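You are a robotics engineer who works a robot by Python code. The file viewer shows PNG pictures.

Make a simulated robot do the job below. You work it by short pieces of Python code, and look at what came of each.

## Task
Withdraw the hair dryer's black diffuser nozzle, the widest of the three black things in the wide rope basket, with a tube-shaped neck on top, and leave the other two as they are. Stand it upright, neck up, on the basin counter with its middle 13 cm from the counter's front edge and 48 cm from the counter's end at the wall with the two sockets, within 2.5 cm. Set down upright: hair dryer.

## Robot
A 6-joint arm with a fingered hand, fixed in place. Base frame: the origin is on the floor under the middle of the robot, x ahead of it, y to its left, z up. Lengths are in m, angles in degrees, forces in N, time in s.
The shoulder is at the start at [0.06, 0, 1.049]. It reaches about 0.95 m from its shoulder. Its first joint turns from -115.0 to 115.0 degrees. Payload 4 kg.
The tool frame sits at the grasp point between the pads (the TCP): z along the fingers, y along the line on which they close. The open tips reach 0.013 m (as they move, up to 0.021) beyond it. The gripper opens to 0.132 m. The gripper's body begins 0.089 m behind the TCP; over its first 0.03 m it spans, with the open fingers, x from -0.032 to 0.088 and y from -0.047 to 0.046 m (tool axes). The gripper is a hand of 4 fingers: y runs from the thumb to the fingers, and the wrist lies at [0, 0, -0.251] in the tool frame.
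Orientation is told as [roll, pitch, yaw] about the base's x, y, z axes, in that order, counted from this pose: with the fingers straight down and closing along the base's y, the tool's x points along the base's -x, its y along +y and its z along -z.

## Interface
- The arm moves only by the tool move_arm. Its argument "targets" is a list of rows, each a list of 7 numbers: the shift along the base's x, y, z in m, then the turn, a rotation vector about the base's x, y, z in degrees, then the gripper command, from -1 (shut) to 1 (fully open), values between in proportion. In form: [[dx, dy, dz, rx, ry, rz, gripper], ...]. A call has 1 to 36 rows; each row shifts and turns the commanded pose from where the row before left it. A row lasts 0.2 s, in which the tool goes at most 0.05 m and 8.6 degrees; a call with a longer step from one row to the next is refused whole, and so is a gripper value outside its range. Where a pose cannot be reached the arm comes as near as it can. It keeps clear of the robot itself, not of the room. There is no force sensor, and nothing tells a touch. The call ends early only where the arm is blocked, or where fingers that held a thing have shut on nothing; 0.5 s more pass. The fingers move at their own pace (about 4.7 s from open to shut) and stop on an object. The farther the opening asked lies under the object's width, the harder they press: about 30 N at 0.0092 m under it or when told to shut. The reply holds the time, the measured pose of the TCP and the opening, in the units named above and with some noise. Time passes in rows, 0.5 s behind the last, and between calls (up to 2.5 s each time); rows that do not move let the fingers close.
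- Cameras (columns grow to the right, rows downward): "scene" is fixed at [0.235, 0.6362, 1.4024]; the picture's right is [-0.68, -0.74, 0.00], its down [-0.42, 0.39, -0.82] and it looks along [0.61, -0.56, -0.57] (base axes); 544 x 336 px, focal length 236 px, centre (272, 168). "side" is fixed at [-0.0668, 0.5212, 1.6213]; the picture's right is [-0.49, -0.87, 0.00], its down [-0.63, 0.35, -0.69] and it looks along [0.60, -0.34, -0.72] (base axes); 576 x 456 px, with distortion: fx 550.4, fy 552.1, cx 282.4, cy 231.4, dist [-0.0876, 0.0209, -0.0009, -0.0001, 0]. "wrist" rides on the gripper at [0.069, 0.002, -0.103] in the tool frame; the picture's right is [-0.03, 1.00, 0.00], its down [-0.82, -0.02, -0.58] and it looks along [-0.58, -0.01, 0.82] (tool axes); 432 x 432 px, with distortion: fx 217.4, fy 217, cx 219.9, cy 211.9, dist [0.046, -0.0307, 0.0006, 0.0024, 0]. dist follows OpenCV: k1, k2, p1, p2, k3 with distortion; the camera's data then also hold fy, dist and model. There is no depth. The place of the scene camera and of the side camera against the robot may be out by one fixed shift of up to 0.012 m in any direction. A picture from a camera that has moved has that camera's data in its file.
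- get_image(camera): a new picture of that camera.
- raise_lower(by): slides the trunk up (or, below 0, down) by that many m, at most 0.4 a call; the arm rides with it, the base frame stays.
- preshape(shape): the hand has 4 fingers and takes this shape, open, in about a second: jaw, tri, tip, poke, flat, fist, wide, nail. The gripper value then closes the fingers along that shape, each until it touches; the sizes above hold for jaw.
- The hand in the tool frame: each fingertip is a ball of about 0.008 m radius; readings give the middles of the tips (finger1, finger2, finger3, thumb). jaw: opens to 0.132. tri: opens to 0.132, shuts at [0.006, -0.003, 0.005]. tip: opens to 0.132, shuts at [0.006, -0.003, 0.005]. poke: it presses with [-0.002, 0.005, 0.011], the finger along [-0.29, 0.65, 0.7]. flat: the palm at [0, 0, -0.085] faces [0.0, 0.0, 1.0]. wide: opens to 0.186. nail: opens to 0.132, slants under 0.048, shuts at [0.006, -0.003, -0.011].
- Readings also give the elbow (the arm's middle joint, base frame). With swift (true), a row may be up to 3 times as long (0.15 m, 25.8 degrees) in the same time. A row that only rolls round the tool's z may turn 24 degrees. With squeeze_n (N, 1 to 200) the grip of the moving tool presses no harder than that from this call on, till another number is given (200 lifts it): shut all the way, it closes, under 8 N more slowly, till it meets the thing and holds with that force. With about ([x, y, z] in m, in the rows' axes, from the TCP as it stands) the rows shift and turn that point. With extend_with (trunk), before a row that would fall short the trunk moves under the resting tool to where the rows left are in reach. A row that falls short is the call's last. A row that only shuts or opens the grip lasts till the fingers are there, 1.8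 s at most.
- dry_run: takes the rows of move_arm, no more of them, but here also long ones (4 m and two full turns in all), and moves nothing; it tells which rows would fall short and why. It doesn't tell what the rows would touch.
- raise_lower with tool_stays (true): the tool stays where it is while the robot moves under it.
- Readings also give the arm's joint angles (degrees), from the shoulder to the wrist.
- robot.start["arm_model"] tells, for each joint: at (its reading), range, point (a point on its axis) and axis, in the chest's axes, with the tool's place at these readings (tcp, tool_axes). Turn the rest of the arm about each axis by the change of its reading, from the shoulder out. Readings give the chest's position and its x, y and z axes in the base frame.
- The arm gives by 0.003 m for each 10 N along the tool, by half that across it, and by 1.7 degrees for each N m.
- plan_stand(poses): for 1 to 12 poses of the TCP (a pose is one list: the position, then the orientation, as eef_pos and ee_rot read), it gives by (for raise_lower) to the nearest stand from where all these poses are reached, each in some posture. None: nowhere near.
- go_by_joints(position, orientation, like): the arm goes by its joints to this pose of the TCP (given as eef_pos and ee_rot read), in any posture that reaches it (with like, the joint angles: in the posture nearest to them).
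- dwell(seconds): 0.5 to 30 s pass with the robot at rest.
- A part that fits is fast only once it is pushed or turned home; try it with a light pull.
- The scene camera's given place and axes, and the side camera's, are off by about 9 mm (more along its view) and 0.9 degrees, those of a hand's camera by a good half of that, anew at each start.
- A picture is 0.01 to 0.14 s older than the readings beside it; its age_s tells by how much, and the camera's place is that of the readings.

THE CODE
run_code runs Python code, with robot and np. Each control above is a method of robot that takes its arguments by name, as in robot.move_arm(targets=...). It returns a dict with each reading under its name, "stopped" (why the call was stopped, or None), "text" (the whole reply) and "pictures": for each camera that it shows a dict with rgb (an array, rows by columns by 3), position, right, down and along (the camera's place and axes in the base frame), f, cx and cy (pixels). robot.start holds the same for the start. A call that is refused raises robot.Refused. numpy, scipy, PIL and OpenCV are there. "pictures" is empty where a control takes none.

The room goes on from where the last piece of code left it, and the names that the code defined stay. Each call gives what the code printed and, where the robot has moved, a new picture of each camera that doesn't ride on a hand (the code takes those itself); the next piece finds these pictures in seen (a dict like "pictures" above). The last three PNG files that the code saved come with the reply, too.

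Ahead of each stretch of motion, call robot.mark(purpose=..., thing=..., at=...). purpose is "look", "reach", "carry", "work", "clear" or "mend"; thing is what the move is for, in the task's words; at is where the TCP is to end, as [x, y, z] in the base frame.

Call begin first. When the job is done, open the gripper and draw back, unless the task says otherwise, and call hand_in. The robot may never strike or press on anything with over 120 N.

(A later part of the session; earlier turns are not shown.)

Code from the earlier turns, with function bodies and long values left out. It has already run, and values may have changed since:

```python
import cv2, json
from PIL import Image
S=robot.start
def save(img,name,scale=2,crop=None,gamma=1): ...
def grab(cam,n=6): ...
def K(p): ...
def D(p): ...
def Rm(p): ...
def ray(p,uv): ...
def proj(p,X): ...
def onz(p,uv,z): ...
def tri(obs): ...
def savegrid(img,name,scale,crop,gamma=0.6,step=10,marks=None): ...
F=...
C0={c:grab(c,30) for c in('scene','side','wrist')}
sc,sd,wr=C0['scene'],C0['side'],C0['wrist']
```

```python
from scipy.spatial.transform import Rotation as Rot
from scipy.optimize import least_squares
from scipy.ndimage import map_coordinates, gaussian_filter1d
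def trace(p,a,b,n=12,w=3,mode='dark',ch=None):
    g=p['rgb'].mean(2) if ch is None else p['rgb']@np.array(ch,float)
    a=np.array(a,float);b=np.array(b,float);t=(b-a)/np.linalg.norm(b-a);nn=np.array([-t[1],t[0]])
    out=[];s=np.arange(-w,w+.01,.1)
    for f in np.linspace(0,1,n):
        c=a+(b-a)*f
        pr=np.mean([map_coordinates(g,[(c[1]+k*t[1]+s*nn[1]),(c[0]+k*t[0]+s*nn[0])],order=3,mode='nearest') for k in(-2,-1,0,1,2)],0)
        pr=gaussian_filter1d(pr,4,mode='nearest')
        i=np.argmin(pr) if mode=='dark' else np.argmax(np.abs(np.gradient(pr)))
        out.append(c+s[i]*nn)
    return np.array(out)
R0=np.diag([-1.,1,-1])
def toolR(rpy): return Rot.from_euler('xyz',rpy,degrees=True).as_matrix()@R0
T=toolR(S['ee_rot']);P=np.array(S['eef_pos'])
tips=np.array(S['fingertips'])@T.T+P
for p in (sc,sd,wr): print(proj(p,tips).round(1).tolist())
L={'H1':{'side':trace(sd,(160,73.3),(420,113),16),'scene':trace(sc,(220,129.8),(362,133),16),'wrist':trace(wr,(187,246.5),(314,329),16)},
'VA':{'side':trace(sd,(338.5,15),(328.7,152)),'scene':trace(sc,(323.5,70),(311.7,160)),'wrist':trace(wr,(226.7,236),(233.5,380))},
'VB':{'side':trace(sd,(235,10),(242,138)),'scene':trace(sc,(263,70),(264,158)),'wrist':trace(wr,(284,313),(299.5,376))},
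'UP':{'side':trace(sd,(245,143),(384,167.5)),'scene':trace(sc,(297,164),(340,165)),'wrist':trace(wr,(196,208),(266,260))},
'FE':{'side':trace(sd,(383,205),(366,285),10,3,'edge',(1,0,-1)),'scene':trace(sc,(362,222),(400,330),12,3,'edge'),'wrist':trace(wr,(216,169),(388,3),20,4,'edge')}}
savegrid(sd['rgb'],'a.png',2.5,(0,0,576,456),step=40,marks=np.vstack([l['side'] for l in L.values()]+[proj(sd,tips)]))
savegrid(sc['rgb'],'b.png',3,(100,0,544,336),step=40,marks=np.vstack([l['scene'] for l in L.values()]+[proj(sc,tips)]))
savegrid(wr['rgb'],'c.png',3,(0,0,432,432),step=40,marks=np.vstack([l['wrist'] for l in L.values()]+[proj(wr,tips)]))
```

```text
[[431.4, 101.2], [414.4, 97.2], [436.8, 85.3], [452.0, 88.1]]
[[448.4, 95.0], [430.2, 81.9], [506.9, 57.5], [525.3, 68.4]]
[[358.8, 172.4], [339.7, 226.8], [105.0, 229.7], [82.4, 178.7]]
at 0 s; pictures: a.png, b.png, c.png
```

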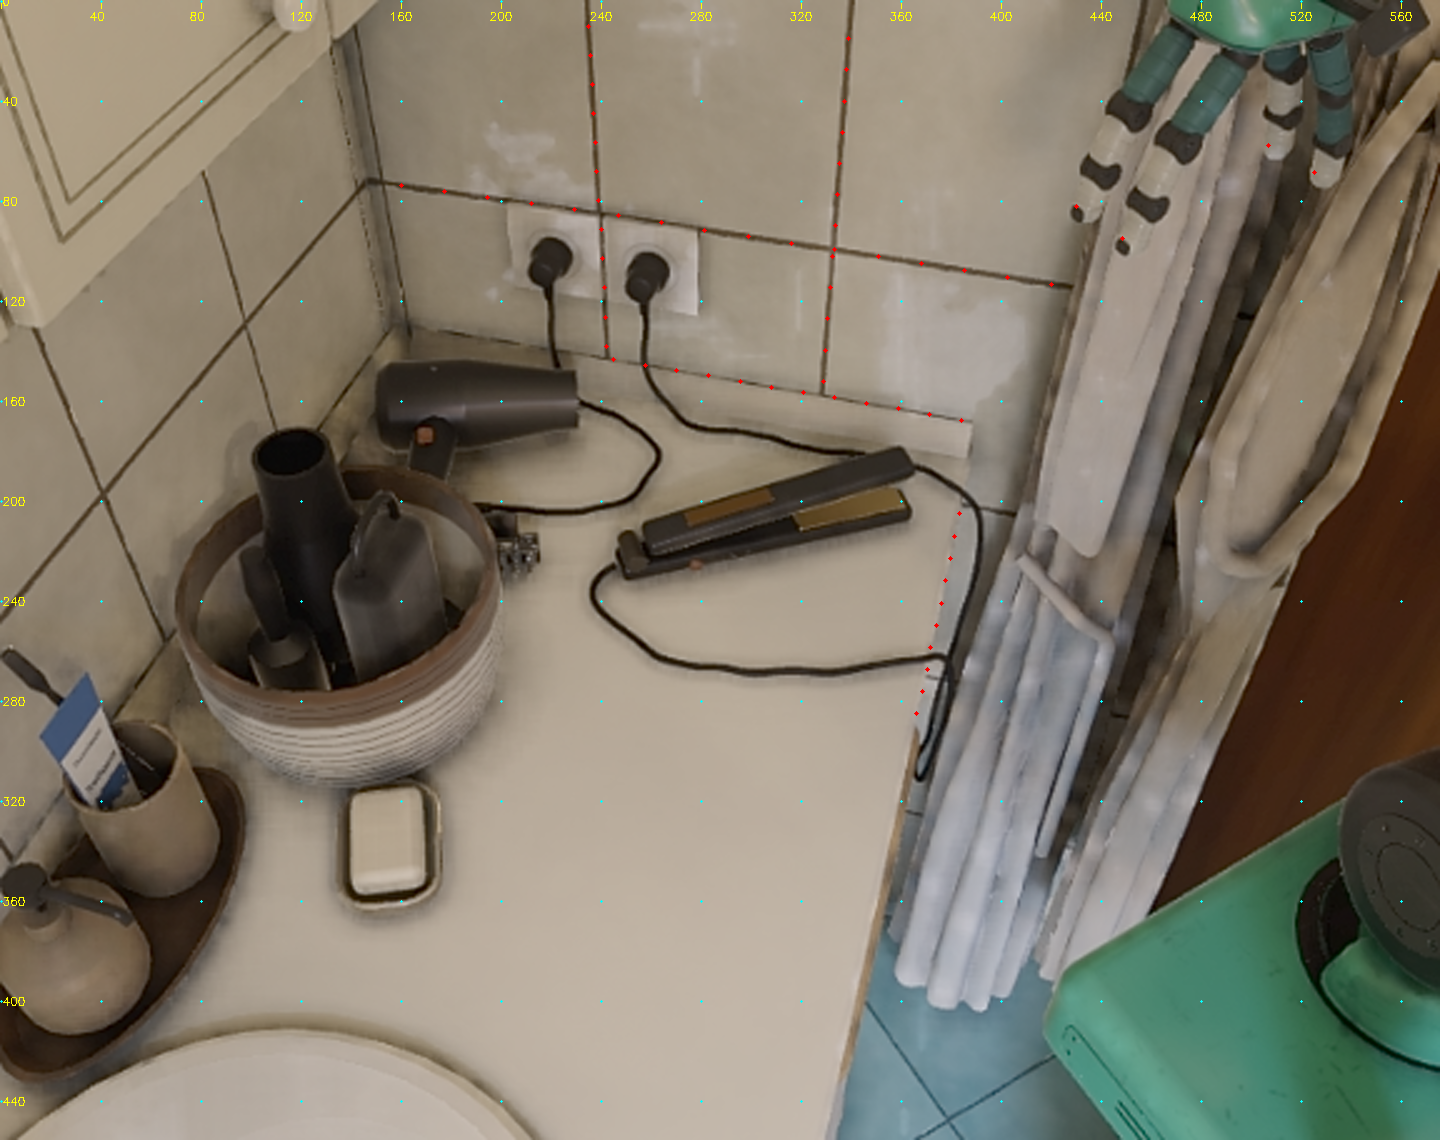

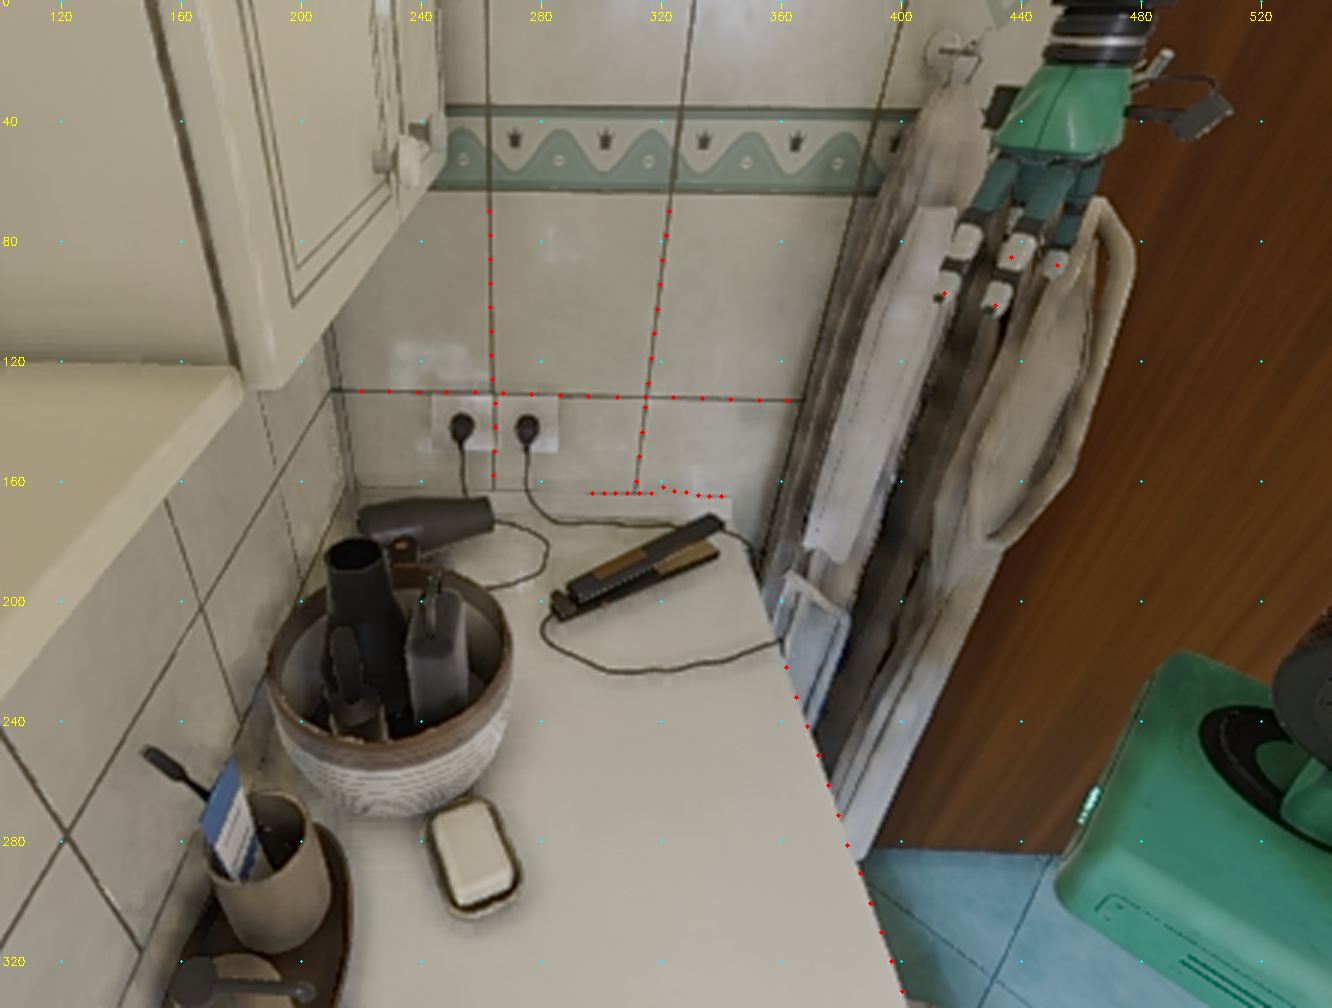

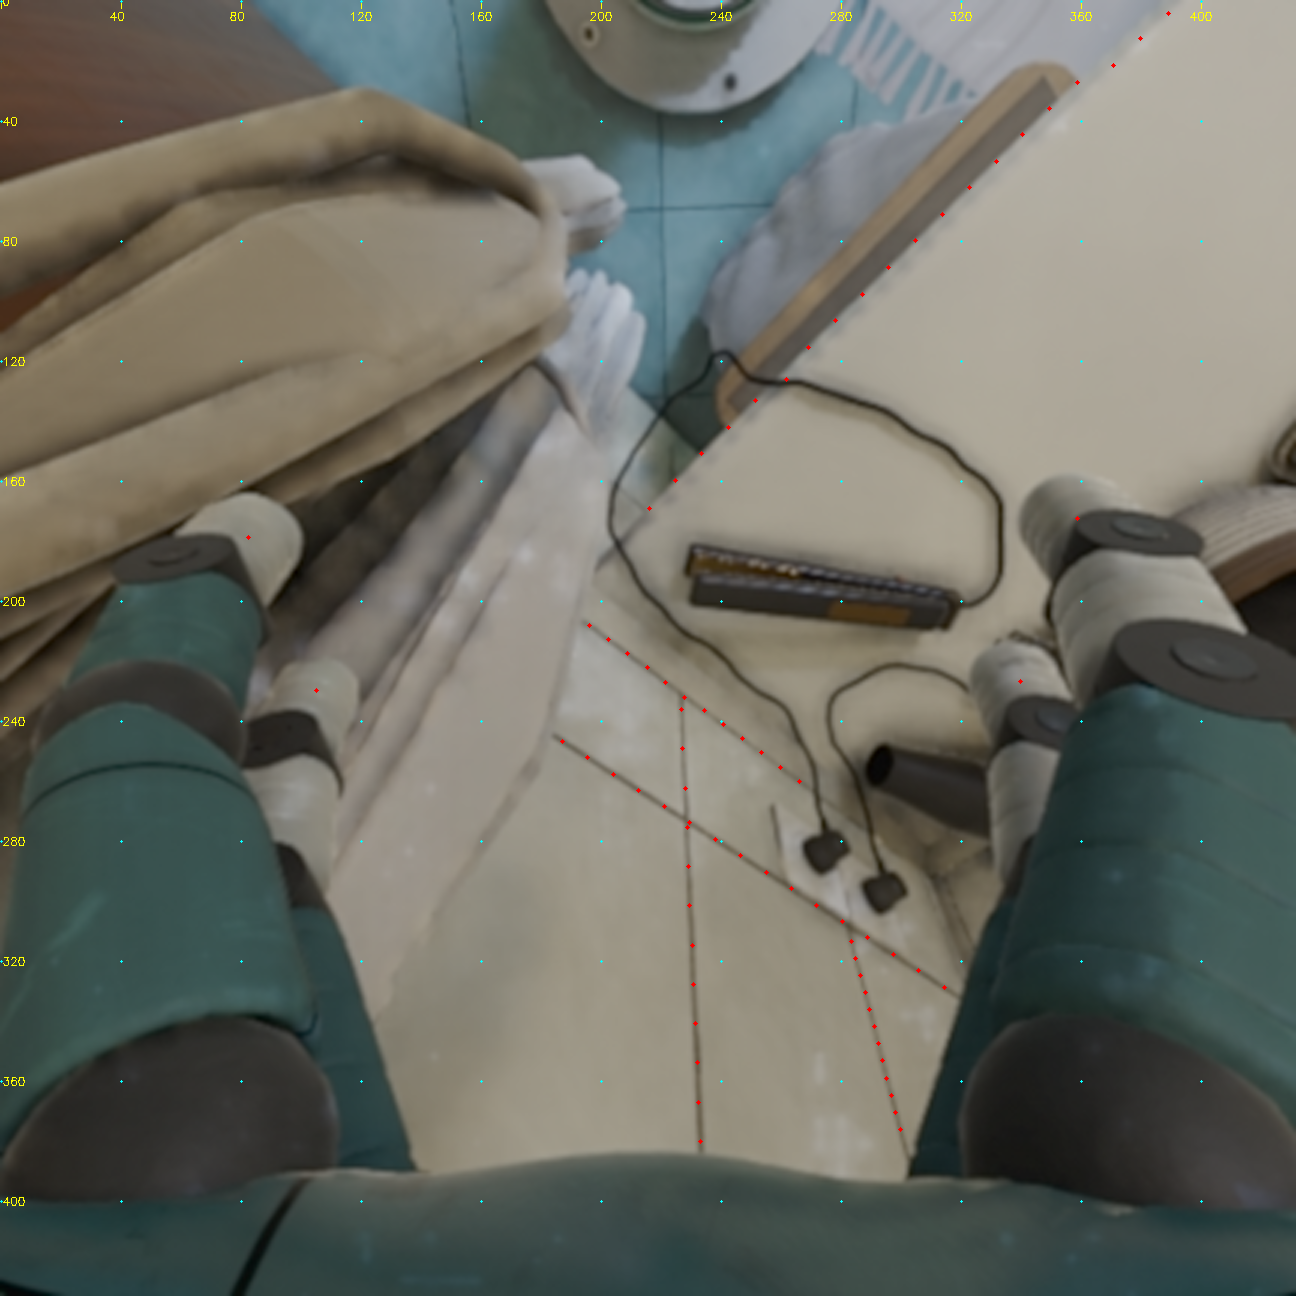

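```python
views={'scene':sc,'side':sd,'w0':wr}
def kind(n): return 0 if n.startswith('scene') else 1 if n.startswith('side') else 2
def corr(p,c):
    q=dict(p);R=Rm(p);q['position']=np.array(p['position'])+R.T@c[:3]
    R2=Rot.from_rotvec(c[3:]).as_matrix()@R;q['right'],q['down'],q['along']=R2;return q
PTS={'tileA':{'scene':(315.6,131.9),'side':(332.8,98.7),'w0':(228.5,273)},
'tileB':{'scene':(264,130.6),'side':(240,85),'w0':(282.5,307.5)},
'redbtn':{'scene':(301.5,200.8),'side':(277.5,225.3),'w0':(298.5,192.5)},
'neck':{'scene':(217.6,184.2),'side':(115.9,180.7)},
'soap':{'scene':(256,283),'side':(154,334.5)},
'cabcorner':{'scene':(190,128.5),'side':(13,130)},
'cabin':{'scene':(197.5,101),'side':(24,96)},
'cabin2':{'scene':(198.3,89),'side':(27.3,80.3)},
'dryerbtn':{'scene':(233.2,181.2),'side':(169.5,173.5)},
'backtile':{'scene':(167,202),'side':(40.7,198)},
'corner':{'scene':(210.5,129.5),'side':(146.5,71.5)},
'handle':{'scene':(244.5,191),'side':(152.5,197)},
'handlefootN':{'scene':(243.2,211.7),'side':(143.5,229)},
'handlefootF':{'scene':(246,197.3),'side':(157.5,206.5)},
'brush':{'scene':(213.5,210),'side':(100.5,221)},
'glint':{'scene':(232.3,238),'side':(133,266)},
'cordedge':{'scene':(360,213),'side':(374,261.5),'w0':(258,126.5)},
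'toothbr':{'scene':(148.7,249.3),'side':(3,260)},
'paste':{'scene':(177.5,252),'side':(34,268.5)},
'knob':{'scene':(236,53),'side':(117,0.5)},
}
SIG={'soap':1.5,'cabcorner':2,'handle':2,'glint':5,'cordedge':1.5,'knob':5,'brush':1.5,'toothbr':1.5,'paste':1}
KN=[('side',tips[0],(452.3,96)),('side',tips[1],(434.3,82.8)),('side',tips[2],(510.3,57.8)),('side',tips[3],(529.3,69)),
('scene',tips[0],(431,101.3)),('scene',tips[1],(414.5,97.3)),('scene',tips[3],(451.3,88.3)),
('w0',tips[0],(357.5,173)),('w0',tips[1],(338.5,227)),('w0',tips[2],(104,229.5)),('w0',tips[3],(82.5,178.5))]
LN={k:{('w0' if n=='wrist' else n):v for n,v in l.items()} for k,l in L.items()}
LN['UP']['scene']=LN['UP']['scene'][[0,1,2,3,4,5,9,10,11]]
LINIT={'H1':((.66,-.11,1.0),(.95,.18,1.0)),'VA':((.725,-.047,.86),(.725,-.047,1.2)),'VB':((.869,.095,.86),(.869,.095,1.2)),'UP':((.634,-.14,.85),(.87,.095,.85)),'FE':((.62,-.14,.815),(.15,.33,.815))}
def und(p,uv): 
    x=cv2.undistortPointsIter(np.array(uv,float).reshape(-1,1,2),K(p),D(p),None,None,(3,100,1e-9))[:,0]; return np.c_[x,np.ones(len(x))]
def bundle():
    names=list(PTS);ln=list(LN)
    X0=np.array([tri([(views[n],uv) for n,uv in PTS[k].items()])[0] for k in names])
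    B={}
    for k in ln:
        a,b=map(np.array,LINIT[k]);t=(b-a)/np.linalg.norm(b-a);B[k]=(a,b,np.linalg.svd(t[None])[2][1:])
    UP_={k:{n:und(views[n],uv)[0] for n,uv in PTS[k].items()} for k in names}
    UL={k:{n:und(views[n],uv) for n,uv in LN[k].items()} for k in ln}
    UK=[(n,X,und(views[n],uv)[0]) for n,X,uv in KN]
    def unpack(x):
        c=x[:18].reshape(3,6);X=x[18:18+3*len(names)].reshape(-1,3);l=x[18+3*len(names):].reshape(-1,4)
        return c,X,{k:(B[k][0]+l[i,:2]@B[k][2],B[k][1]+l[i,2:]@B[k][2]) for i,k in enumerate(ln)}
    def res(x):
        c,X,Ls=unpack(x);V={}
        for n,p in views.items():
            q=corr(p,c[kind(n)]);V[n]=(q['position'],np.array([q['right'],q['down'],q['along']]),q['f'])
        r=[(c[:2]/[.007,.007,.01,.009,.009,.009]).ravel(),c[2]/[.003,.003,.004,.005,.005,.005]]
        for i,k in enumerate(names):
            for n,u in UP_[k].items():
                o,R,f=V[n];y=R@(X[i]-o);r.append((y[:2]/y[2]-u[:2])*f/SIG.get(k,.6))
        for n,Xk,u in UK:
            o,R,f=V[n];y=R@(Xk-o);r.append((y[:2]/y[2]-u[:2])*f/(1.5 if kind(n)==2 else 1))
        for k in ln:
            for n,u in UL[k].items():
                o,R,f=V[n];l=np.cross(R@(Ls[k][0]-o),R@(Ls[k][1]-o));l/=np.linalg.norm(l[:2]);r.append(u@l*f/1.0)
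        r.append([(Ls['FE'][0][2]-Ls['FE'][1][2])/.002])
        return np.concatenate(r)
    s=least_squares(res,np.r_[np.zeros(18),X0.ravel(),np.zeros(4*len(ln))],loss='soft_l1',f_scale=2,x_scale=.01)
    c,X,Ls=unpack(s.x);cov=np.linalg.inv(s.jac.T@s.jac);sg=np.sqrt(np.diag(cov))
    print('cost',s.cost,len(s.fun),len(s.x));print(np.c_[c[:,:3]*1000,np.degrees(c[:,3:])].round(2))
    for i,k in enumerate(names): print(k,X[i].round(4),'uv',room(X[i]).round(4),(sg[18+3*i:21+3*i]*1000).round(1),{n:(proj(corr(views[n],c[kind(n)]),X[i])[0]-uv).round(1).tolist() for n,uv in PTS[k].items()})
    for k in ln: print(k,Ls[k][0].round(4),Ls[k][1].round(4),room(Ls[k][0]).round(4),room(Ls[k][1]).round(4))
    return c,dict(zip(names,X)),Ls
ang=np.radians(45);RU=np.array([[np.cos(ang),np.sin(ang),0],[-np.sin(ang),np.cos(ang),0],[0,0,1]])
def room(X): return np.asarray(X)@RU.T
def base(U): return np.asarray(U)@RU
cc,XX,LL=bundle()
```

```text
cost 27.721185278511005 324 98
[[-6.22  6.67 -7.36 -0.26 -0.17  0.15]
 [-4.15 -2.35  7.4  -0.01 -0.12  0.08]
 [-0.21 -0.24 -0.24  0.12 -0.25  0.01]]
tileA [ 0.7314 -0.0454  1.0011] uv [ 0.485  -0.5493  1.0011] [4.1 2.1 3.3] {'scene': [-0.1, -0.5], 'side': [-0.0, 0.2], 'w0': [-0.0, -0.1]}
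tileB [0.8705 0.0969 1.0022] uv [ 0.6841 -0.547   1.0022] [5.4 2.5 3.7] {'scene': [0.4, -0.2], 'side': [-0.4, -0.1], 'w0': [-0.1, -0.3]}
redbtn [0.6204 0.1456 0.8298] uv [ 0.5416 -0.3357  0.8298] [3.5 2.5 4.6] {'scene': [-0.4, 0.4], 'side': [0.2, -0.4], 'w0': [0.1, -0.3]}
neck [0.6887 0.4197 1.0122] uv [ 0.7838 -0.1902  1.0122] [7.  4.3 5.9] {'scene': [0.1, 0.2], 'side': [-0.0, -0.2]}
soap [0.4966 0.455  0.8292] uv [ 0.6729 -0.0295  0.8292] [ 9.1  5.3 14.2] {'scene': [0.0, -0.1], 'side': [-0.0, 0.1]}
cabcorner [0.5049 0.5369 1.2729] uv [0.7366 0.0227 1.2729] [9.4 4.7 5.8] {'scene': [0.0, 0.0], 'side': [-0.0, -0.0]}
cabin [0.5196 0.5136 1.2996] uv [ 0.7306 -0.0042  1.2996] [6.1 4.2 3.7] {'scene': [-0.1, -0.1], 'side': [0.1, 0.1]}
cabin2 [0.5298 0.5047 1.311 ] uv [ 0.7315 -0.0178  1.311 ] [6.  4.1 3.5] {'scene': [0.0, 0.0], 'side': [-0.0, -0.0]}
dryerbtn [0.8193 0.2923 0.8797] uv [ 0.786  -0.3727  0.8797] [9.7 4.7 8.4] {'scene': [0.2, 0.6], 'side': [-0.1, -0.3]}
backtile [0.7267 0.5431 0.9989] uv [ 0.8979 -0.1298  0.9989] [9.3 5.  7.6] {'scene': [0.2, 0.5], 'side': [-0.1, -0.3]}
corner [1.0153 0.2507 1.0055] uv [ 0.8952 -0.5407  1.0055] [12.8  5.1  7.4] {'scene': [-0.2, -0.3], 'side': [0.1, 0.2]}
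handle [0.6285 0.3776 1.0035] uv [ 0.7114 -0.1774  1.0035] [15.3  6.6 14.1] {'scene': [-0.0, -0.1], 'side': [0.0, 0.1]}
handlefootN [0.5923 0.4111 0.9773] uv [ 0.7095 -0.1281  0.9773] [5.6 4.1 5.8] {'scene': [-0.0, -0.0], 'side': [0.0, 0.0]}
handlefootF [0.6319 0.3721 0.9765] uv [ 0.7099 -0.1837  0.9765] [6.  4.  5.8] {'scene': [-0.1, -0.2], 'side': [0.0, 0.1]}
brush [0.6346 0.4683 0.988 ] uv [ 0.7799 -0.1176  0.988 ] [13.1  5.2 12.3] {'scene': [0.2, 0.7], 'side': [-0.1, -0.5]}
glint [0.6097 0.4418 0.8851] uv [ 0.7435 -0.1187  0.8851] [40.6 12.2 46.9] {'scene': [0.1, 0.4], 'side': [0.0, -0.3]}
cordedge [0.4538 0.027  0.8173] uv [ 0.34   -0.3018  0.8173] [3.3 3.1 6.3] {'scene': [0.1, -0.6], 'side': [-0.2, 0.3], 'w0': [-0.1, -0.0]}
toothbr [0.6212 0.6262 0.9931] uv [0.8821 0.0036 0.9931] [15.9  5.9 15.3] {'scene': [0.1, 0.6], 'side': [0.0, -0.5]}
paste [0.5713 0.5865 1.0006] uv [0.8187 0.0108 1.0006] [9.  5.2 9.3] {'scene': [-0.0, -0.2], 'side': [-0.0, 0.1]}
knob [0.6345 0.3676 1.3293] uv [ 0.7086 -0.1888  1.3293] [23.2  9.9  9.4] {'scene': [-0.0, -0.0], 'side': [0.0, 0.0]}
H1 [ 0.6663 -0.1163  0.9972] [0.9566 0.1734 0.9973] [ 0.3889 -0.5534  0.9972] [ 0.799  -0.5538  0.9973]
VA [ 0.7325 -0.0459  0.86  ] [ 0.7325 -0.046   1.2   ] [ 0.4855 -0.5504  0.86  ] [ 0.4855 -0.5505  1.2   ]
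VB [0.8735 0.096  0.86  ] [0.8741 0.0966 1.2   ] [ 0.6856 -0.5497  0.86  ] [ 0.6864 -0.5498  1.2   ]
UP [ 0.6368 -0.1428  0.8476] [0.8714 0.0936 0.8484] [ 0.3493 -0.5513  0.8476] [ 0.6824 -0.55    0.8484]
FE [ 0.6235 -0.1365  0.8074] [0.1527 0.3327 0.808 ] [ 0.3444 -0.5374  0.8074] [0.3432 0.1273 0.808 ]
at 0 s; pictures: none, as the robot has not moved
```

```python
SC=corr(sc,cc[0]);SD=corr(sd,cc[1])
def circ(U,r,n=200):
    t=np.linspace(0,2*np.pi,n);return base(np.array(U)+np.c_[r*np.cos(t),r*np.sin(t),0*t])
def fitc(obs,x0):
    def res(x):
        r=[]
        for p,uvs in obs:
            for uv in uvs:
                q=room(onz(p,uv,x[2]));r.append(np.hypot(*(q[:2]-x[:2]))-x[3])
        return np.array(r)*1000
    s=least_squares(res,x0);return s.x.round(4),s.fun.round(1)
print('rim outer',fitc([(SD,[(70,243),(78,217),(100,198),(140,186),(160,187),(180,194),(195,211),(198.5,228),(190,251),(170,268),(150,277),(125,281),(100,278),(80,267)]),(SC,[(188.5,222),(197,203),(207,196),(235,187.5),(250,190),(262,197),(269.5,212),(266,226),(250,242),(228,249.5),(205,246),(192,235)])],[.76,-.17,.95,.11]))
print('neck',fitc([(SD,[(100.3,182),(104,175.5),(111,171.8),(120,170.5),(127,172.3),(131.3,178),(128,185),(120,189.8),(111,191),(103,188)]),(SC,[(207.7,185),(211,181),(218,178.8),(224,179.5),(227.3,183),(224,188),(217,190.3),(210,189)])],[.78,-.19,1.01,.023]))
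def overlay(p,name,scale,crop,curves,gain=1,gamma=.6):
    savegrid(np.clip(p['rgb']*gain,0,255),name,scale,crop,gamma=gamma,step=20)
    im=np.array(Image.open(name))
    for cv_ in curves:
        q=(proj(p,cv_)-crop[:2]+.5)*scale
        for a in q[::3]: cv2.circle(im,(int(a[0]),int(a[1])),1,(255,0,0),-1)
    Image.fromarray(im).save(name)
N=room(XX['neck'])
cur=[circ([N[0],N[1],z],r) for z,r in[(1.012,.025),(.955,.027),(.90,.045),(.86,.047)]]
overlay(SD,'a.png',8,(70,160,200,290),cur,4);overlay(SC,'b.png',12,(185,170,275,255),cur,4)
print('pouch top',[room(onz(SD,uv,.972)).round(3) for uv in[(133,233),(146,241),(155,238),(169,211),(160,204),(148,208)]])
print('basket bottom',[room(onz(SD,uv,.81)).round(3) for uv in[(140,315),(110,308),(180,297)]])
print('cab bottom edge',[room(onz(SD,uv,1.273)).round(3) for uv in[(13,130),(80,69),(132,20)]],[room(onz(SC,uv,1.273)).round(3) for uv in[(193,127),(210,108),(247,57),(180,131),(97,237)]])
```

```text
rim outer (array([ 0.7554, -0.1676,  0.925 ,  0.1138]), array([-1.1,  0.3,  0.7,  1.1,  0.9,  0.4, -2.4, -1.4,  1.8,  2.2,  3. ,
        2.8,  2.8,  2.2, -3.6, -0.7, -1.9,  4.4,  2.4, -0.7, -3.8, -5. ,
       -2.3,  0.9, -0.4, -2.7]))
neck (array([ 0.7842, -0.1905,  1.0122,  0.0257]), array([ 0.2,  0.8,  0.4,  0.3,  0.2,  0.5,  0.4,  1. ,  1. ,  0.2, -0. ,
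       -0.5, -0.9, -0.4, -0.2, -1.1, -1.2, -0.8]))
pouch top [array([ 0.725, -0.12 ,  0.972]), array([ 0.697, -0.109,  0.972]), array([ 0.686, -0.119,  0.972]), array([ 0.689, -0.183,  0.972]), array([ 0.711, -0.195,  0.972]), array([ 0.727, -0.18 ,  0.972])]
basket bottom [array([ 0.723, -0.071,  0.81 ]), array([ 0.782, -0.07 ,  0.81 ]), array([ 0.669, -0.128,  0.81 ])]
cab bottom edge [array([0.736, 0.023, 1.273]), array([ 0.731, -0.11 ,  1.273]), array([ 0.73 , -0.251,  1.273])] [array([0.734, 0.018, 1.273]), array([ 0.73 , -0.051,  1.273]), array([ 0.73 , -0.493,  1.273]), array([0.747, 0.031, 1.273]), array([0.743, 0.194, 1.273])]
at 0 s; pictures: a.png, b.png
```

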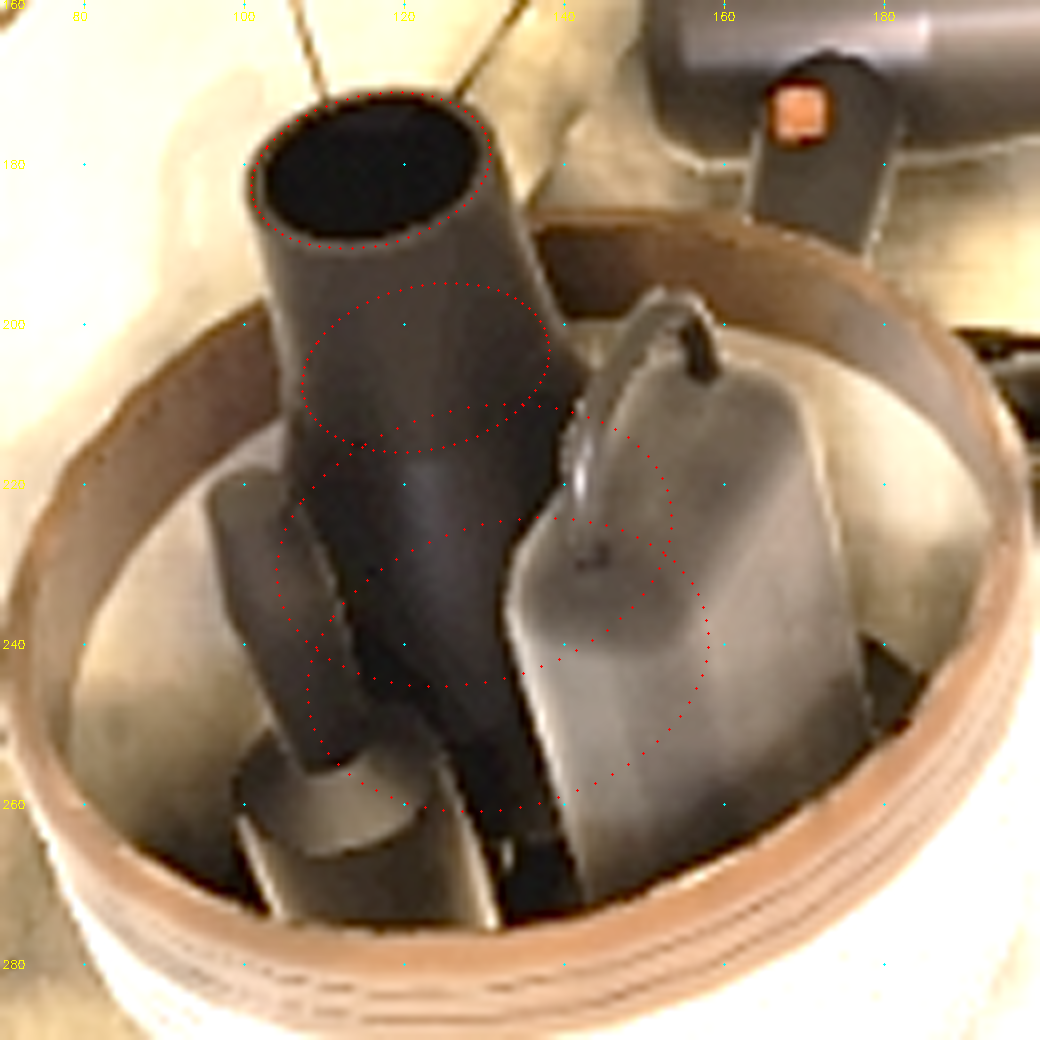

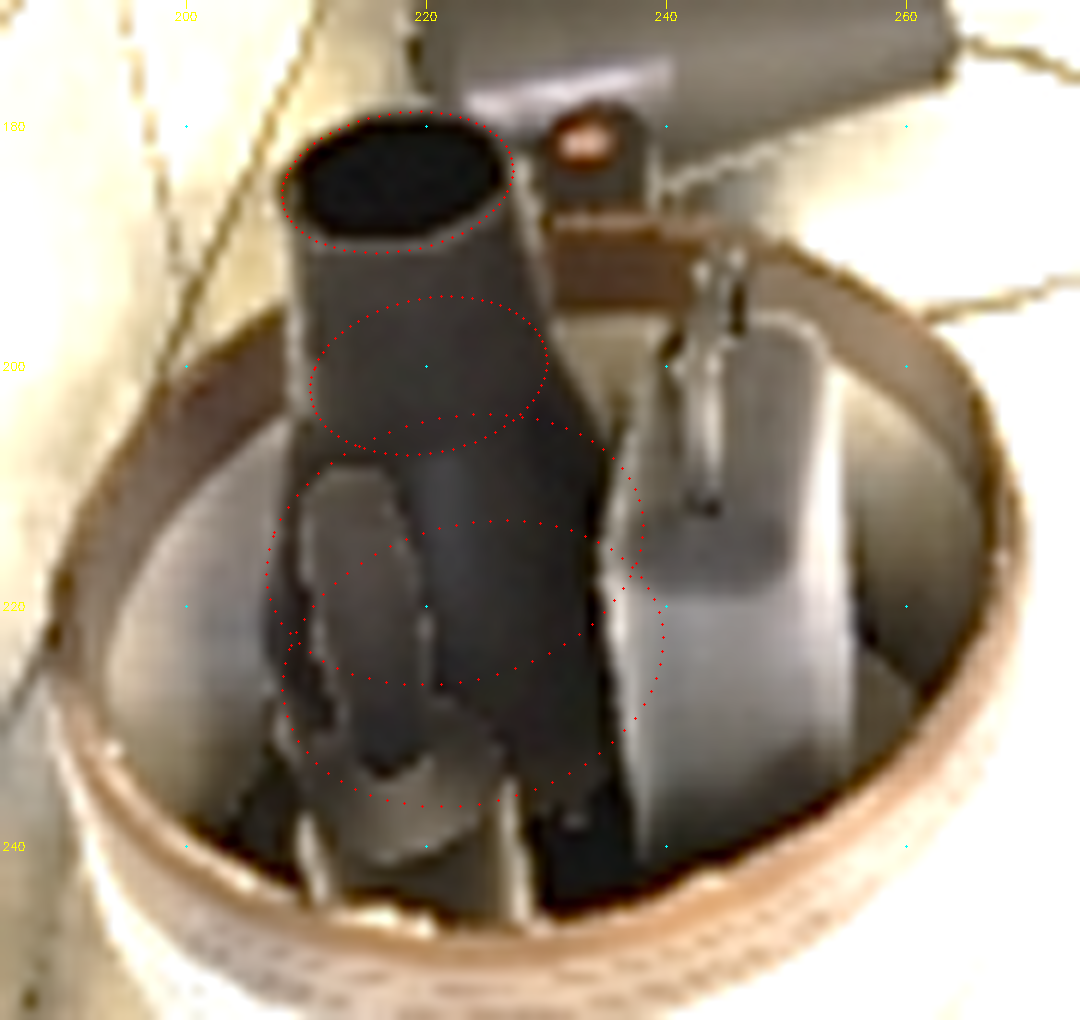

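```python
def totool(X,P=P,T=T): return (np.asarray(X)-P)@T
for nm,a,b in [('base',(496,21),(453,52.5)),('mid',(471.5,56),(442.5,75)),('dist',(459,81),(435,91)),('base2',(473,10),(437,51)),('mid2',(451,43),(424.5,72)),('dist2',(440,68),(418,88)),('cam',(557,8),(499,39))]:
    X,r=tri([(SD,a),(SC,b)]);print(nm,totool(X).round(3),r)
AM=S['arm_model']
def fk(q,chest=np.array([.0007,.0002,1.049])):
    R=np.eye(3);t=np.zeros(3);pts=[]
    for i in range(7):
        a=np.array(AM['axis'][i]);p=np.array(AM['point'][i]);pts.append(R@p+t+chest)
        if not a.any(): continue
        Ri=Rot.from_rotvec(a/np.linalg.norm(a)*np.radians(q[i]-AM['at'][i])).as_matrix()
        t=t+R@(p-Ri@p);R=R@Ri
    return R@np.array(AM['tcp'])+t+chest,R@np.array(AM['tool_axes']).T,np.array(pts)
def ik(Pt,Rt,q0,chest=np.array([.0007,.0002,1.049])):
    idx=[0,1,3,4,5,6]
    def res(x):
        q=np.zeros(7);q[idx]=x;p,R,_=fk(q,chest);return np.r_[(p-Pt)*1000,np.degrees(Rot.from_matrix(R@Rt.T).as_rotvec())*3]
    s=least_squares(res,np.array(q0)[idx]);q=np.zeros(7);q[idx]=s.x;return q,np.linalg.norm(s.fun)
def ori(th,ph): return toolR([0,-(90-th),45+ph])
def handpts(op):
    y=op/2+.008;pts=[]
    for sx in(-1,1):
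        for sy in(-1,1):
            ch=np.array([[.018*sx,sy*y,.005,.008],[.018*sx,sy*(y+.002),-.018,.0095],[.018*sx,sy*(y+.008),-.043,.011],[.018*sx,sy*.033,-.088,.011]])
            for a,b in zip(ch[:-1],ch[1:]): pts+= [a+(b-a)*f for f in np.linspace(0,1,7)]
    for x in np.linspace(-.035,.035,4):
        for yy in np.linspace(-.046,.046,5):
            for z in(-.089,-.11,-.138): pts.append([x,yy,z,0])
    for z in np.linspace(-.15,-.25,6): pts.append([0,0,z,.04])
    for yy in(-.02,0,.02): pts.append([.073,yy,-.105,.018])
    return np.array(pts)
def sdbox(X,c,h,r=0):
    q=np.abs(X-c)-(np.array(h)-r);return np.linalg.norm(np.maximum(q,0),axis=1)+np.minimum(q.max(1),0)-r
def sdcurve(X,C,r): return np.linalg.norm(X[:,None]-C[None],axis=2).min(1)-r
G=dict(neck=np.array([.784,-.190,1.012]),pouch=np.array([.710,-.156,.977]),brush=np.array([.78,-.118,.988]),rim=np.array([.755,-.168,.925]))
def clear(X,r):
    t=np.linspace(0,np.pi,30);p=G['pouch'];b=G['brush'];m=G['rim'];t2=np.linspace(0,2*np.pi,120)
    return {k:round(float((v-r).min())*1000) for k,v in dict(pouch=sdbox(X,[p[0],p[1],p[2]-.08],[.022,.043,.08],.007),
      loop=sdcurve(X,p+np.c_[0*t,.028*np.cos(t),.027*np.sin(t)],.003),
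      brush=sdcurve(X,b-np.outer(np.linspace(.008,.1,30),[0,0,1]),.012),
      rim=sdcurve(X,m+np.c_[.11*np.cos(t2),.11*np.sin(t2),0*t2],.005),
      cab=np.minimum(sdbox(X,[.83,-.2,1.573],[.1,.5,.3]),sdbox(X,[.72,-.23,1.33],[.025,.06,.02]))).items()}
for th in(30,35,40,45,50):
    for ph in(0,15,30,45):
        R=ori(th,ph);H=handpts(.068);c=base(G['neck']-[0,0,.022]);tcp=c+R[:,2]*.004
        X=room(H[:,:3]@R.T+tcp);a=clear(X,H[:,3]);a['cab']=clear(X+[0,0,.135],H[:,3])['cab']
        q,e=ik(tcp,R,[-25,50,0,50,40,50,-150]);q2,e2=ik(base([.474,-.07,.98]),R,[-20,10,0,130,60,40,-150])
        print(th,ph,a,q.round(0),round(e,1),q2.round(0),round(e2,1))
```

```text
base [ 0.014  0.023 -0.088] [array([-0.4, -1.7]), array([0.3, 0.9])]
mid [ 0.017  0.055 -0.048] [array([-0.1, -0.5]), array([0.1, 0.3])]
dist [ 0.018  0.067 -0.015] [array([-0.1, -0.4]), array([0.1, 0.2])]
base2 [-0.016  0.034 -0.091] [array([-0.1, -0.3]), array([0.1, 0.2])]
mid2 [-0.02   0.056 -0.049] [array([-0.1, -0.2]), array([0. , 0.1])]
dist2 [-0.019  0.067 -0.015] [array([0. , 0.1]), array([-0. , -0.1])]
cam [ 0.075 -0.005 -0.121] [array([0.3, 1.4]), array([-0.2, -0.8])]
30 0 {'pouch': 11, 'loop': -7, 'brush': 9, 'rim': 30, 'cab': 64} [ -29.   46.    0.   88.  133.   19. -233.] 0.0 [-38.  19.   0. 158.  -7. -58. -90.] 0.0
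30 15 {'pouch': 6, 'loop': -10, 'brush': 13, 'rim': 29, 'cab': 59} [ -24.   49.    0.   81.   98.   31. -209.] 0.0 [ -24.   21.    0.  154.  142.   56. -266.] 0.0
30 30 {'pouch': 2, 'loop': -7, 'brush': 15, 'rim': 29, 'cab': 51} [ -20.   54.    0.   69.   78.   46. -198.] 0.0 [ -16.   23.    0.  146.  115.   55. -259.] 0.0
30 45 {'pouch': 0, 'loop': -4, 'brush': 20, 'rim': 30, 'cab': 41} [ -18.   64.    0.   47.   66.   65. -190.] 0.0 [ -12.   26.    0.  136.   92.   58. -250.] 0.0
35 0 {'pouch': 14, 'loop': -1, 'brush': 9, 'rim': 40, 'cab': 52} [ -30.   45.    0.   84.  107.   13. -207.] 0.0 [-38.  16.   0. 155.  -8. -46. -88.] 0.0
35 15 {'pouch': 8, 'loop': -5, 'brush': 14, 'rim': 40, 'cab': 47} [ -25.   48.    0.   78.   82.   28. -193.] 0.0 [ -26.   17.    0.  152.  140.   46. -261.] 0.0
35 30 {'pouch': 4, 'loop': -5, 'brush': 13, 'rim': 40, 'cab': 41} [ -21.   54.    0.   65.   68.   45. -189.] 0.0 [ -18.   20.    0.  145.  112.   48. -252.] 0.0
35 45 {'pouch': 2, 'loop': -2, 'brush': 18, 'rim': 41, 'cab': 28} [ -19.   64.    0.   43.   59.   65. -184.] 0.0 [ -14.   24.    0.  135.   88.   53. -244.] 0.0
40 0 {'pouch': 18, 'loop': 5, 'brush': 10, 'rim': 49, 'cab': 39} [ -30.   46.    0.   80.   66.   13. -165.] 0.0 [ -39.   13.    0.  152.  171.   35. -267.] 0.0
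40 15 {'pouch': 11, 'loop': 0, 'brush': 14, 'rim': 46, 'cab': 36} [ -26.   49.    0.   74.   65.   29. -175.] 0.0 [ -28.   14.    0.  149.  136.   36. -255.] 0.0
40 30 {'pouch': 6, 'loop': -3, 'brush': 12, 'rim': 44, 'cab': 29} [ -22.   54.    0.   61.   58.   46. -178.] 0.0 [ -20.   17.    0.  142.  107.   41. -244.] 0.0
40 45 {'pouch': 3, 'loop': -1, 'brush': 17, 'rim': 43, 'cab': 15} [ -20.   65.    0.   39.   52.   66. -178.] 0.0 [ -16.   21.    0.  134.   84.   48. -237.] 0.0
45 0 {'pouch': 20, 'loop': 11, 'brush': 10, 'rim': 49, 'cab': 27} [ -30.   47.    0.   75.   36.   18. -135.] 0.0 [-39.  11.   0. 148. -11. -24. -85.] 0.0
45 15 {'pouch': 13, 'loop': 4, 'brush': 13, 'rim': 46, 'cab': 24} [ -26.   50.    0.   68.   48.   32. -159.] 0.0 [ -29.   13.    0.  145.  129.   28. -245.] 0.0
45 30 {'pouch': 8, 'loop': 0, 'brush': 11, 'rim': 44, 'cab': 14} [ -23.   55.    0.   56.   48.   48. -169.] 0.0 [ -22.   16.    0.  140.   99.   35. -234.] 0.0
45 45 {'pouch': 4, 'loop': 1, 'brush': 15, 'rim': 43, 'cab': -3} [ -21.   66.    0.   32.   45.   69. -171.] 0.0 [ -18.   20.    0.  132.   78.   43. -229.] 0.0
50 0 {'pouch': 23, 'loop': 16, 'brush': 10, 'rim': 50, 'cab': 11} [ -31.   48.    0.   69.   21.   26. -120.] 0.0 [ -39.   10.    0.  144.  165.   14. -260.] 0.0
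50 15 {'pouch': 15, 'loop': 8, 'brush': 12, 'rim': 47, 'cab': 7} [ -27.   51.    0.   62.   36.   37. -146.] 0.0 [ -31.   12.    0.  142.  116.   20. -231.] 0.0
50 30 {'pouch': 9, 'loop': 2, 'brush': 10, 'rim': 45, 'cab': -3} [ -24.   57.    0.   50.   39.   52. -159.] 0.0 [ -25.   14.    0.  137.   89.   30. -221.] 0.0
50 45 {'pouch': 5, 'loop': 3, 'brush': 14, 'rim': 43, 'cab': -22} [ -23.   70.    0.   20.   38.   75. -163.] 0.0 [ -21.   18.    0.  130.   71.   39. -219.] 0.0
at 0 s; pictures: none, as the robot has not moved
```

```python
def handpts(op):
    y=op/2+.008;pts=[]
    for sx in(-1,1):
        for sy in(-1,1):
            ch=np.array([[.018*sx,sy*y,.005,.008],[.018*sx,sy*(y+.007),-.013,.0095],[.018*sx,sy*.054,-.046,.011],[.018*sx,sy*.028,-.088,.011]])
            for a,b in zip(ch[:-1],ch[1:]): pts+= [a+(b-a)*f for f in np.linspace(0,1,7)]
    for x in np.linspace(-.035,.035,4):
        for yy in np.linspace(-.046,.046,5):
            for z in(-.089,-.11,-.138): pts.append([x,yy,z,0])
    for z in np.linspace(-.15,-.25,6): pts.append([0,0,z,.04])
    for yy in(-.02,0,.02): pts.append([.075,yy,-.11,.018])
    return np.array(pts)
for th in(42,45):
    for ph in(-20,-10,-5,0,5):
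        R=ori(th,ph);H=handpts(.068);tcp=base(G['neck']-[0,0,.022])-R[:,2]*.005
        X=room(H[:,:3]@R.T+tcp);a=clear(X,H[:,3]);a['cab']=clear(X+[0,0,.135],H[:,3])['cab']
        print(th,ph,a,ik(tcp,R,[-25,50,0,50,10,30,-100])[0].round(0))
def mkrows(Ps,Rs,g):
    g=np.broadcast_to(g,len(Ps)-1)
    return [[*map(float,Ps[i+1]-Ps[i]),*map(float,np.degrees(Rot.from_matrix(Rs[i+1]@Rs[i].T).as_rotvec())),float(g[i])] for i in range(len(Ps)-1)]
def ease(n,k=3):
    w=np.minimum(np.minimum(np.arange(1,n+1),np.arange(n,0,-1))/(k+.5),1);return np.r_[0,np.cumsum(w)/w.sum()]
Rg=ori(45,0);Pg=base(G['neck']-[0,0,.022])-Rg[:,2]*.005;P1=Pg-Rg[:,2]*.10
s=ease(15);rv=Rot.from_matrix(Rg@T.T).as_rotvec()
Ps=[P+(P1-P)*f for f in s];Rs=[Rot.from_rotvec(rv*f).as_matrix()@T for f in s]
gO=2*.070/.132-1
rows1=mkrows(Ps,Rs,np.maximum(np.linspace(1,-.1,16)[1:],gO))
q=S['joint angles']
for a,b in zip(Ps,Rs):
    q,e=ik(a,b,q);print(room(a).round(3),q.round(0),room(fk(q)[2][5]).round(2))
print(robot.dry_run(targets=rows1)['text'])
```

```text
42 -20 {'pouch': 27, 'loop': 23, 'brush': -2, 'rim': 61, 'cab': 28} [-37.  44.   0.  80. -47.  12. -35.]
42 -10 {'pouch': 25, 'loop': 15, 'brush': 3, 'rim': 57, 'cab': 33} [ -33.   44.    0.   81.   10.    7. -101.]
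42 -5 {'pouch': 22, 'loop': 12, 'brush': 6, 'rim': 56, 'cab': 35} [ -32.   44.    0.   81.   40.   10. -135.]
42 0 {'pouch': 19, 'loop': 8, 'brush': 10, 'rim': 55, 'cab': 36} [ -30.   45.    0.   80.   52.   14. -152.]
42 5 {'pouch': 17, 'loop': 5, 'brush': 13, 'rim': 53, 'cab': 35} [ -28.   45.    0.   78.   57.   19. -160.]
45 -20 {'pouch': 28, 'loop': 26, 'brush': -1, 'rim': 61, 'cab': 22} [-37.  45.   0.  77. -31.  16. -52.]
45 -10 {'pouch': 27, 'loop': 19, 'brush': 3, 'rim': 58, 'cab': 26} [-33.  45.   0.  78.   5.  13. -96.]
45 -5 {'pouch': 24, 'loop': 15, 'brush': 7, 'rim': 57, 'cab': 27} [ -32.   45.    0.   77.   24.   14. -119.]
45 0 {'pouch': 21, 'loop': 12, 'brush': 10, 'rim': 55, 'cab': 28} [ -30.   45.    0.   76.   36.   18. -136.]
45 5 {'pouch': 18, 'loop': 8, 'brush': 13, 'rim': 54, 'cab': 27} [ -29.   46.    0.   75.   43.   22. -147.]
[ 0.238 -0.321  1.229] [  10.    0.    0.   89.   -0.   91. -100.] [ 0.24 -0.32  1.48]
[ 0.249 -0.318  1.225] [  9.   0.   0.  90.   1.  89. -99.] [ 0.24 -0.32  1.48]
[ 0.271 -0.312  1.218] [  6.   0.   0.  91.   2.  86. -99.] [ 0.26 -0.31  1.47]
[ 0.303 -0.303  1.206] [  2.   1.   0.  93.   3.  81. -98.] [ 0.28 -0.29  1.46]
[ 0.341 -0.292  1.193] [ -2.   1.   0.  95.   4.  74. -98.] [ 0.3  -0.28  1.44]
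[ 0.379 -0.282  1.18 ] [ -6.   2.   0.  97.   6.  68. -98.] [ 0.32 -0.27  1.42]
[ 0.417 -0.271  1.166] [-10.   4.   0.  98.   7.  61. -99.] [ 0.34 -0.25  1.41]
[ 0.455 -0.261  1.153] [ -14.    6.    0.   99.    8.   55. -100.] [ 0.37 -0.24  1.39]
[ 0.493 -0.25   1.14 ] [ -17.    9.    0.  100.   10.   48. -102.] [ 0.39 -0.23  1.37]
[ 0.531 -0.24   1.127] [ -19.   12.    0.   99.   12.   42. -105.] [ 0.41 -0.22  1.35]
[ 0.569 -0.229  1.113] [ -22.   15.    0.   99.   15.   36. -108.] [ 0.44 -0.21  1.33]
[ 0.607 -0.219  1.1  ] [ -24.   19.    0.   97.   18.   30. -114.] [ 0.46 -0.21  1.3 ]
[ 0.645 -0.208  1.087] [ -26.   23.    0.   95.   24.   26. -121.] [ 0.49 -0.2   1.28]
[ 0.677 -0.199  1.076] [ -27.   27.    0.   93.   30.   22. -129.] [ 0.51 -0.19  1.26]
[ 0.699 -0.193  1.068] [ -28.   30.    0.   91.   35.   20. -135.] [ 0.52 -0.19  1.25]
[ 0.71  -0.19   1.064] [ -28.   31.    0.   90.   38.   19. -138.] [ 0.53 -0.19  1.24]
every row is in reach
fingertips at the last pose, as now bent (base frame): [[0.576, 0.413, 1.047], [0.594, 0.432, 1.072], [0.699, 0.327, 1.073], [0.681, 0.309, 1.047]]
at 0 s; pictures: scene, side
```

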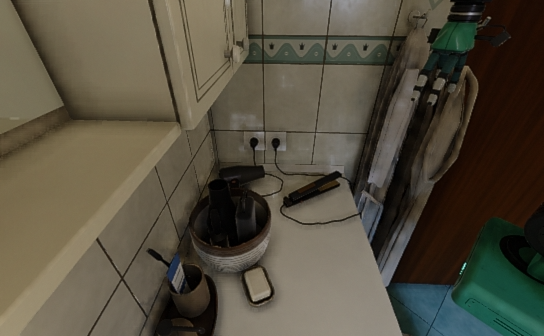

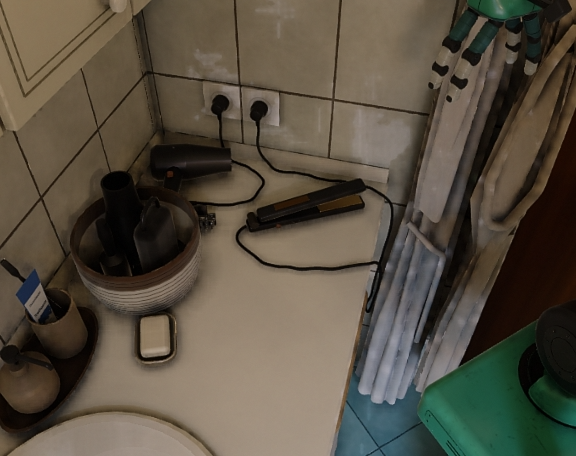

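```python
W0=corr(wr,cc[2])
for nm,a,b in [('white bottom',(436,222),(380,187)),('fold a',(408,222),(363,190)),('fold b',(442,256),(381,203)),('hood bottom',(490,229),(427,181)),('hood top',(573,26),(464,66))]:
    X,r=tri([(SD,a),(SC,b)]);print(nm,room(X).round(3),r,proj(W0,X).round(0))
H=handpts(.132)
print([room(H[:,:3]@b.T+a)[:,1].min().round(3) for a,b in zip(Ps,Rs)])
```

```text
white bottom [ 0.234 -0.429  0.831] [array([0. , 0.2]), array([-0. , -0.1])] [[185. 137.]]
fold a [ 0.288 -0.444  0.802] [array([0. , 0.2]), array([-0. , -0.1])] [[200. 153.]]
fold b [ 0.203 -0.433  0.739] [array([-0.1, -2.1]), array([0.3, 1.1])] [[179. 119.]]
hood bottom [ 0.156 -0.314  0.949] [array([-0. , -0.9]), array([0.2, 0.5])] [[182.  64.]]
hood top [ 0.119 -0.424  1.268] [array([0.1, 0.4]), array([-0.1, -0.2])] [[-97. 244.]]
[np.float64(-0.391), np.float64(-0.388), np.float64(-0.383), np.float64(-0.376), np.float64(-0.368), np.float64(-0.359), np.float64(-0.35), np.float64(-0.34), np.float64(-0.331), np.float64(-0.321), np.float64(-0.311), np.float64(-0.301), np.float64(-0.29), np.float64(-0.281), np.float64(-0.274), np.float64(-0.271)]
at 0 s; pictures: none, as the robot has not moved
```

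```python
robot.mark(purpose='reach',thing="hair dryer's black diffuser nozzle",at=Pg.tolist())
r1=robot.move_arm(targets=rows1);print(r1['text'])
C1={c:grab(c,16) for c in('scene','side','wrist')}
T1=toolR(r1['ee_rot']);Pm1=np.array(r1['eef_pos']);tips1=np.array(r1['fingertips'])@T1.T+Pm1
W1=corr(C1['wrist'],cc[2])
savegrid(C1['wrist']['rgb'],'a.png',3,(0,0,432,432),step=20,marks=proj(W1,np.vstack([tips1]+[XX[k] for k in('neck','handle','handlefootN','handlefootF','brush','backtile','dryerbtn','paste','toothbr','corner')])))
savegrid(C1['side']['rgb'],'b.png',5,(60,20,320,260),step=10,marks=proj(SD,tips1))
savegrid(C1['scene']['rgb'],'c.png',8,(190,80,340,230),step=10,marks=proj(SC,tips1))
for p in(SC,SD,W1):print(proj(p,tips1).round(1).tolist())
```

```text
time_s: 3.5
eef_pos: [0.6365, 0.3669, 1.0637]
ee_rot: [0.1, -44.9, 44.9]
gripper_width: 0.0693
shape: jaw
fingertips: [[0.0179, 0.0419, 0.0051], [-0.0184, 0.0418, 0.0047], [-0.018, -0.0419, 0.0048], [0.0173, -0.0432, 0.0049]]
joint angles: [-28.2, 31.3, 0.0, 89.6, 38.0, 19.4, -138.3]
elbow: [0.2656, 0.1119, 1.3637]
joints allow a turn about the tool's z of: [310.0, -30.0]
trunk travel left (down, up): [-0.756, 0.234]
chest position: [0.0006, 0.0002, 1.0479]
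chest axes: [[1.0, 0.0, 0.0001], [0.0, 1.0, 0.0], [-0.0001, 0.0, 1.0]]
[[246.2, 184.6], [234.8, 175.6], [240.3, 157.0], [250.2, 164.9]]
[[146.5, 189.5], [128.6, 173.9], [152.0, 142.1], [168.4, 156.2]]
[[293.6, 172.0], [283.6, 224.8], [152.5, 226.8], [137.0, 176.7]]
at 4 s; pictures: scene, side, a.png, b.png, c.png
```

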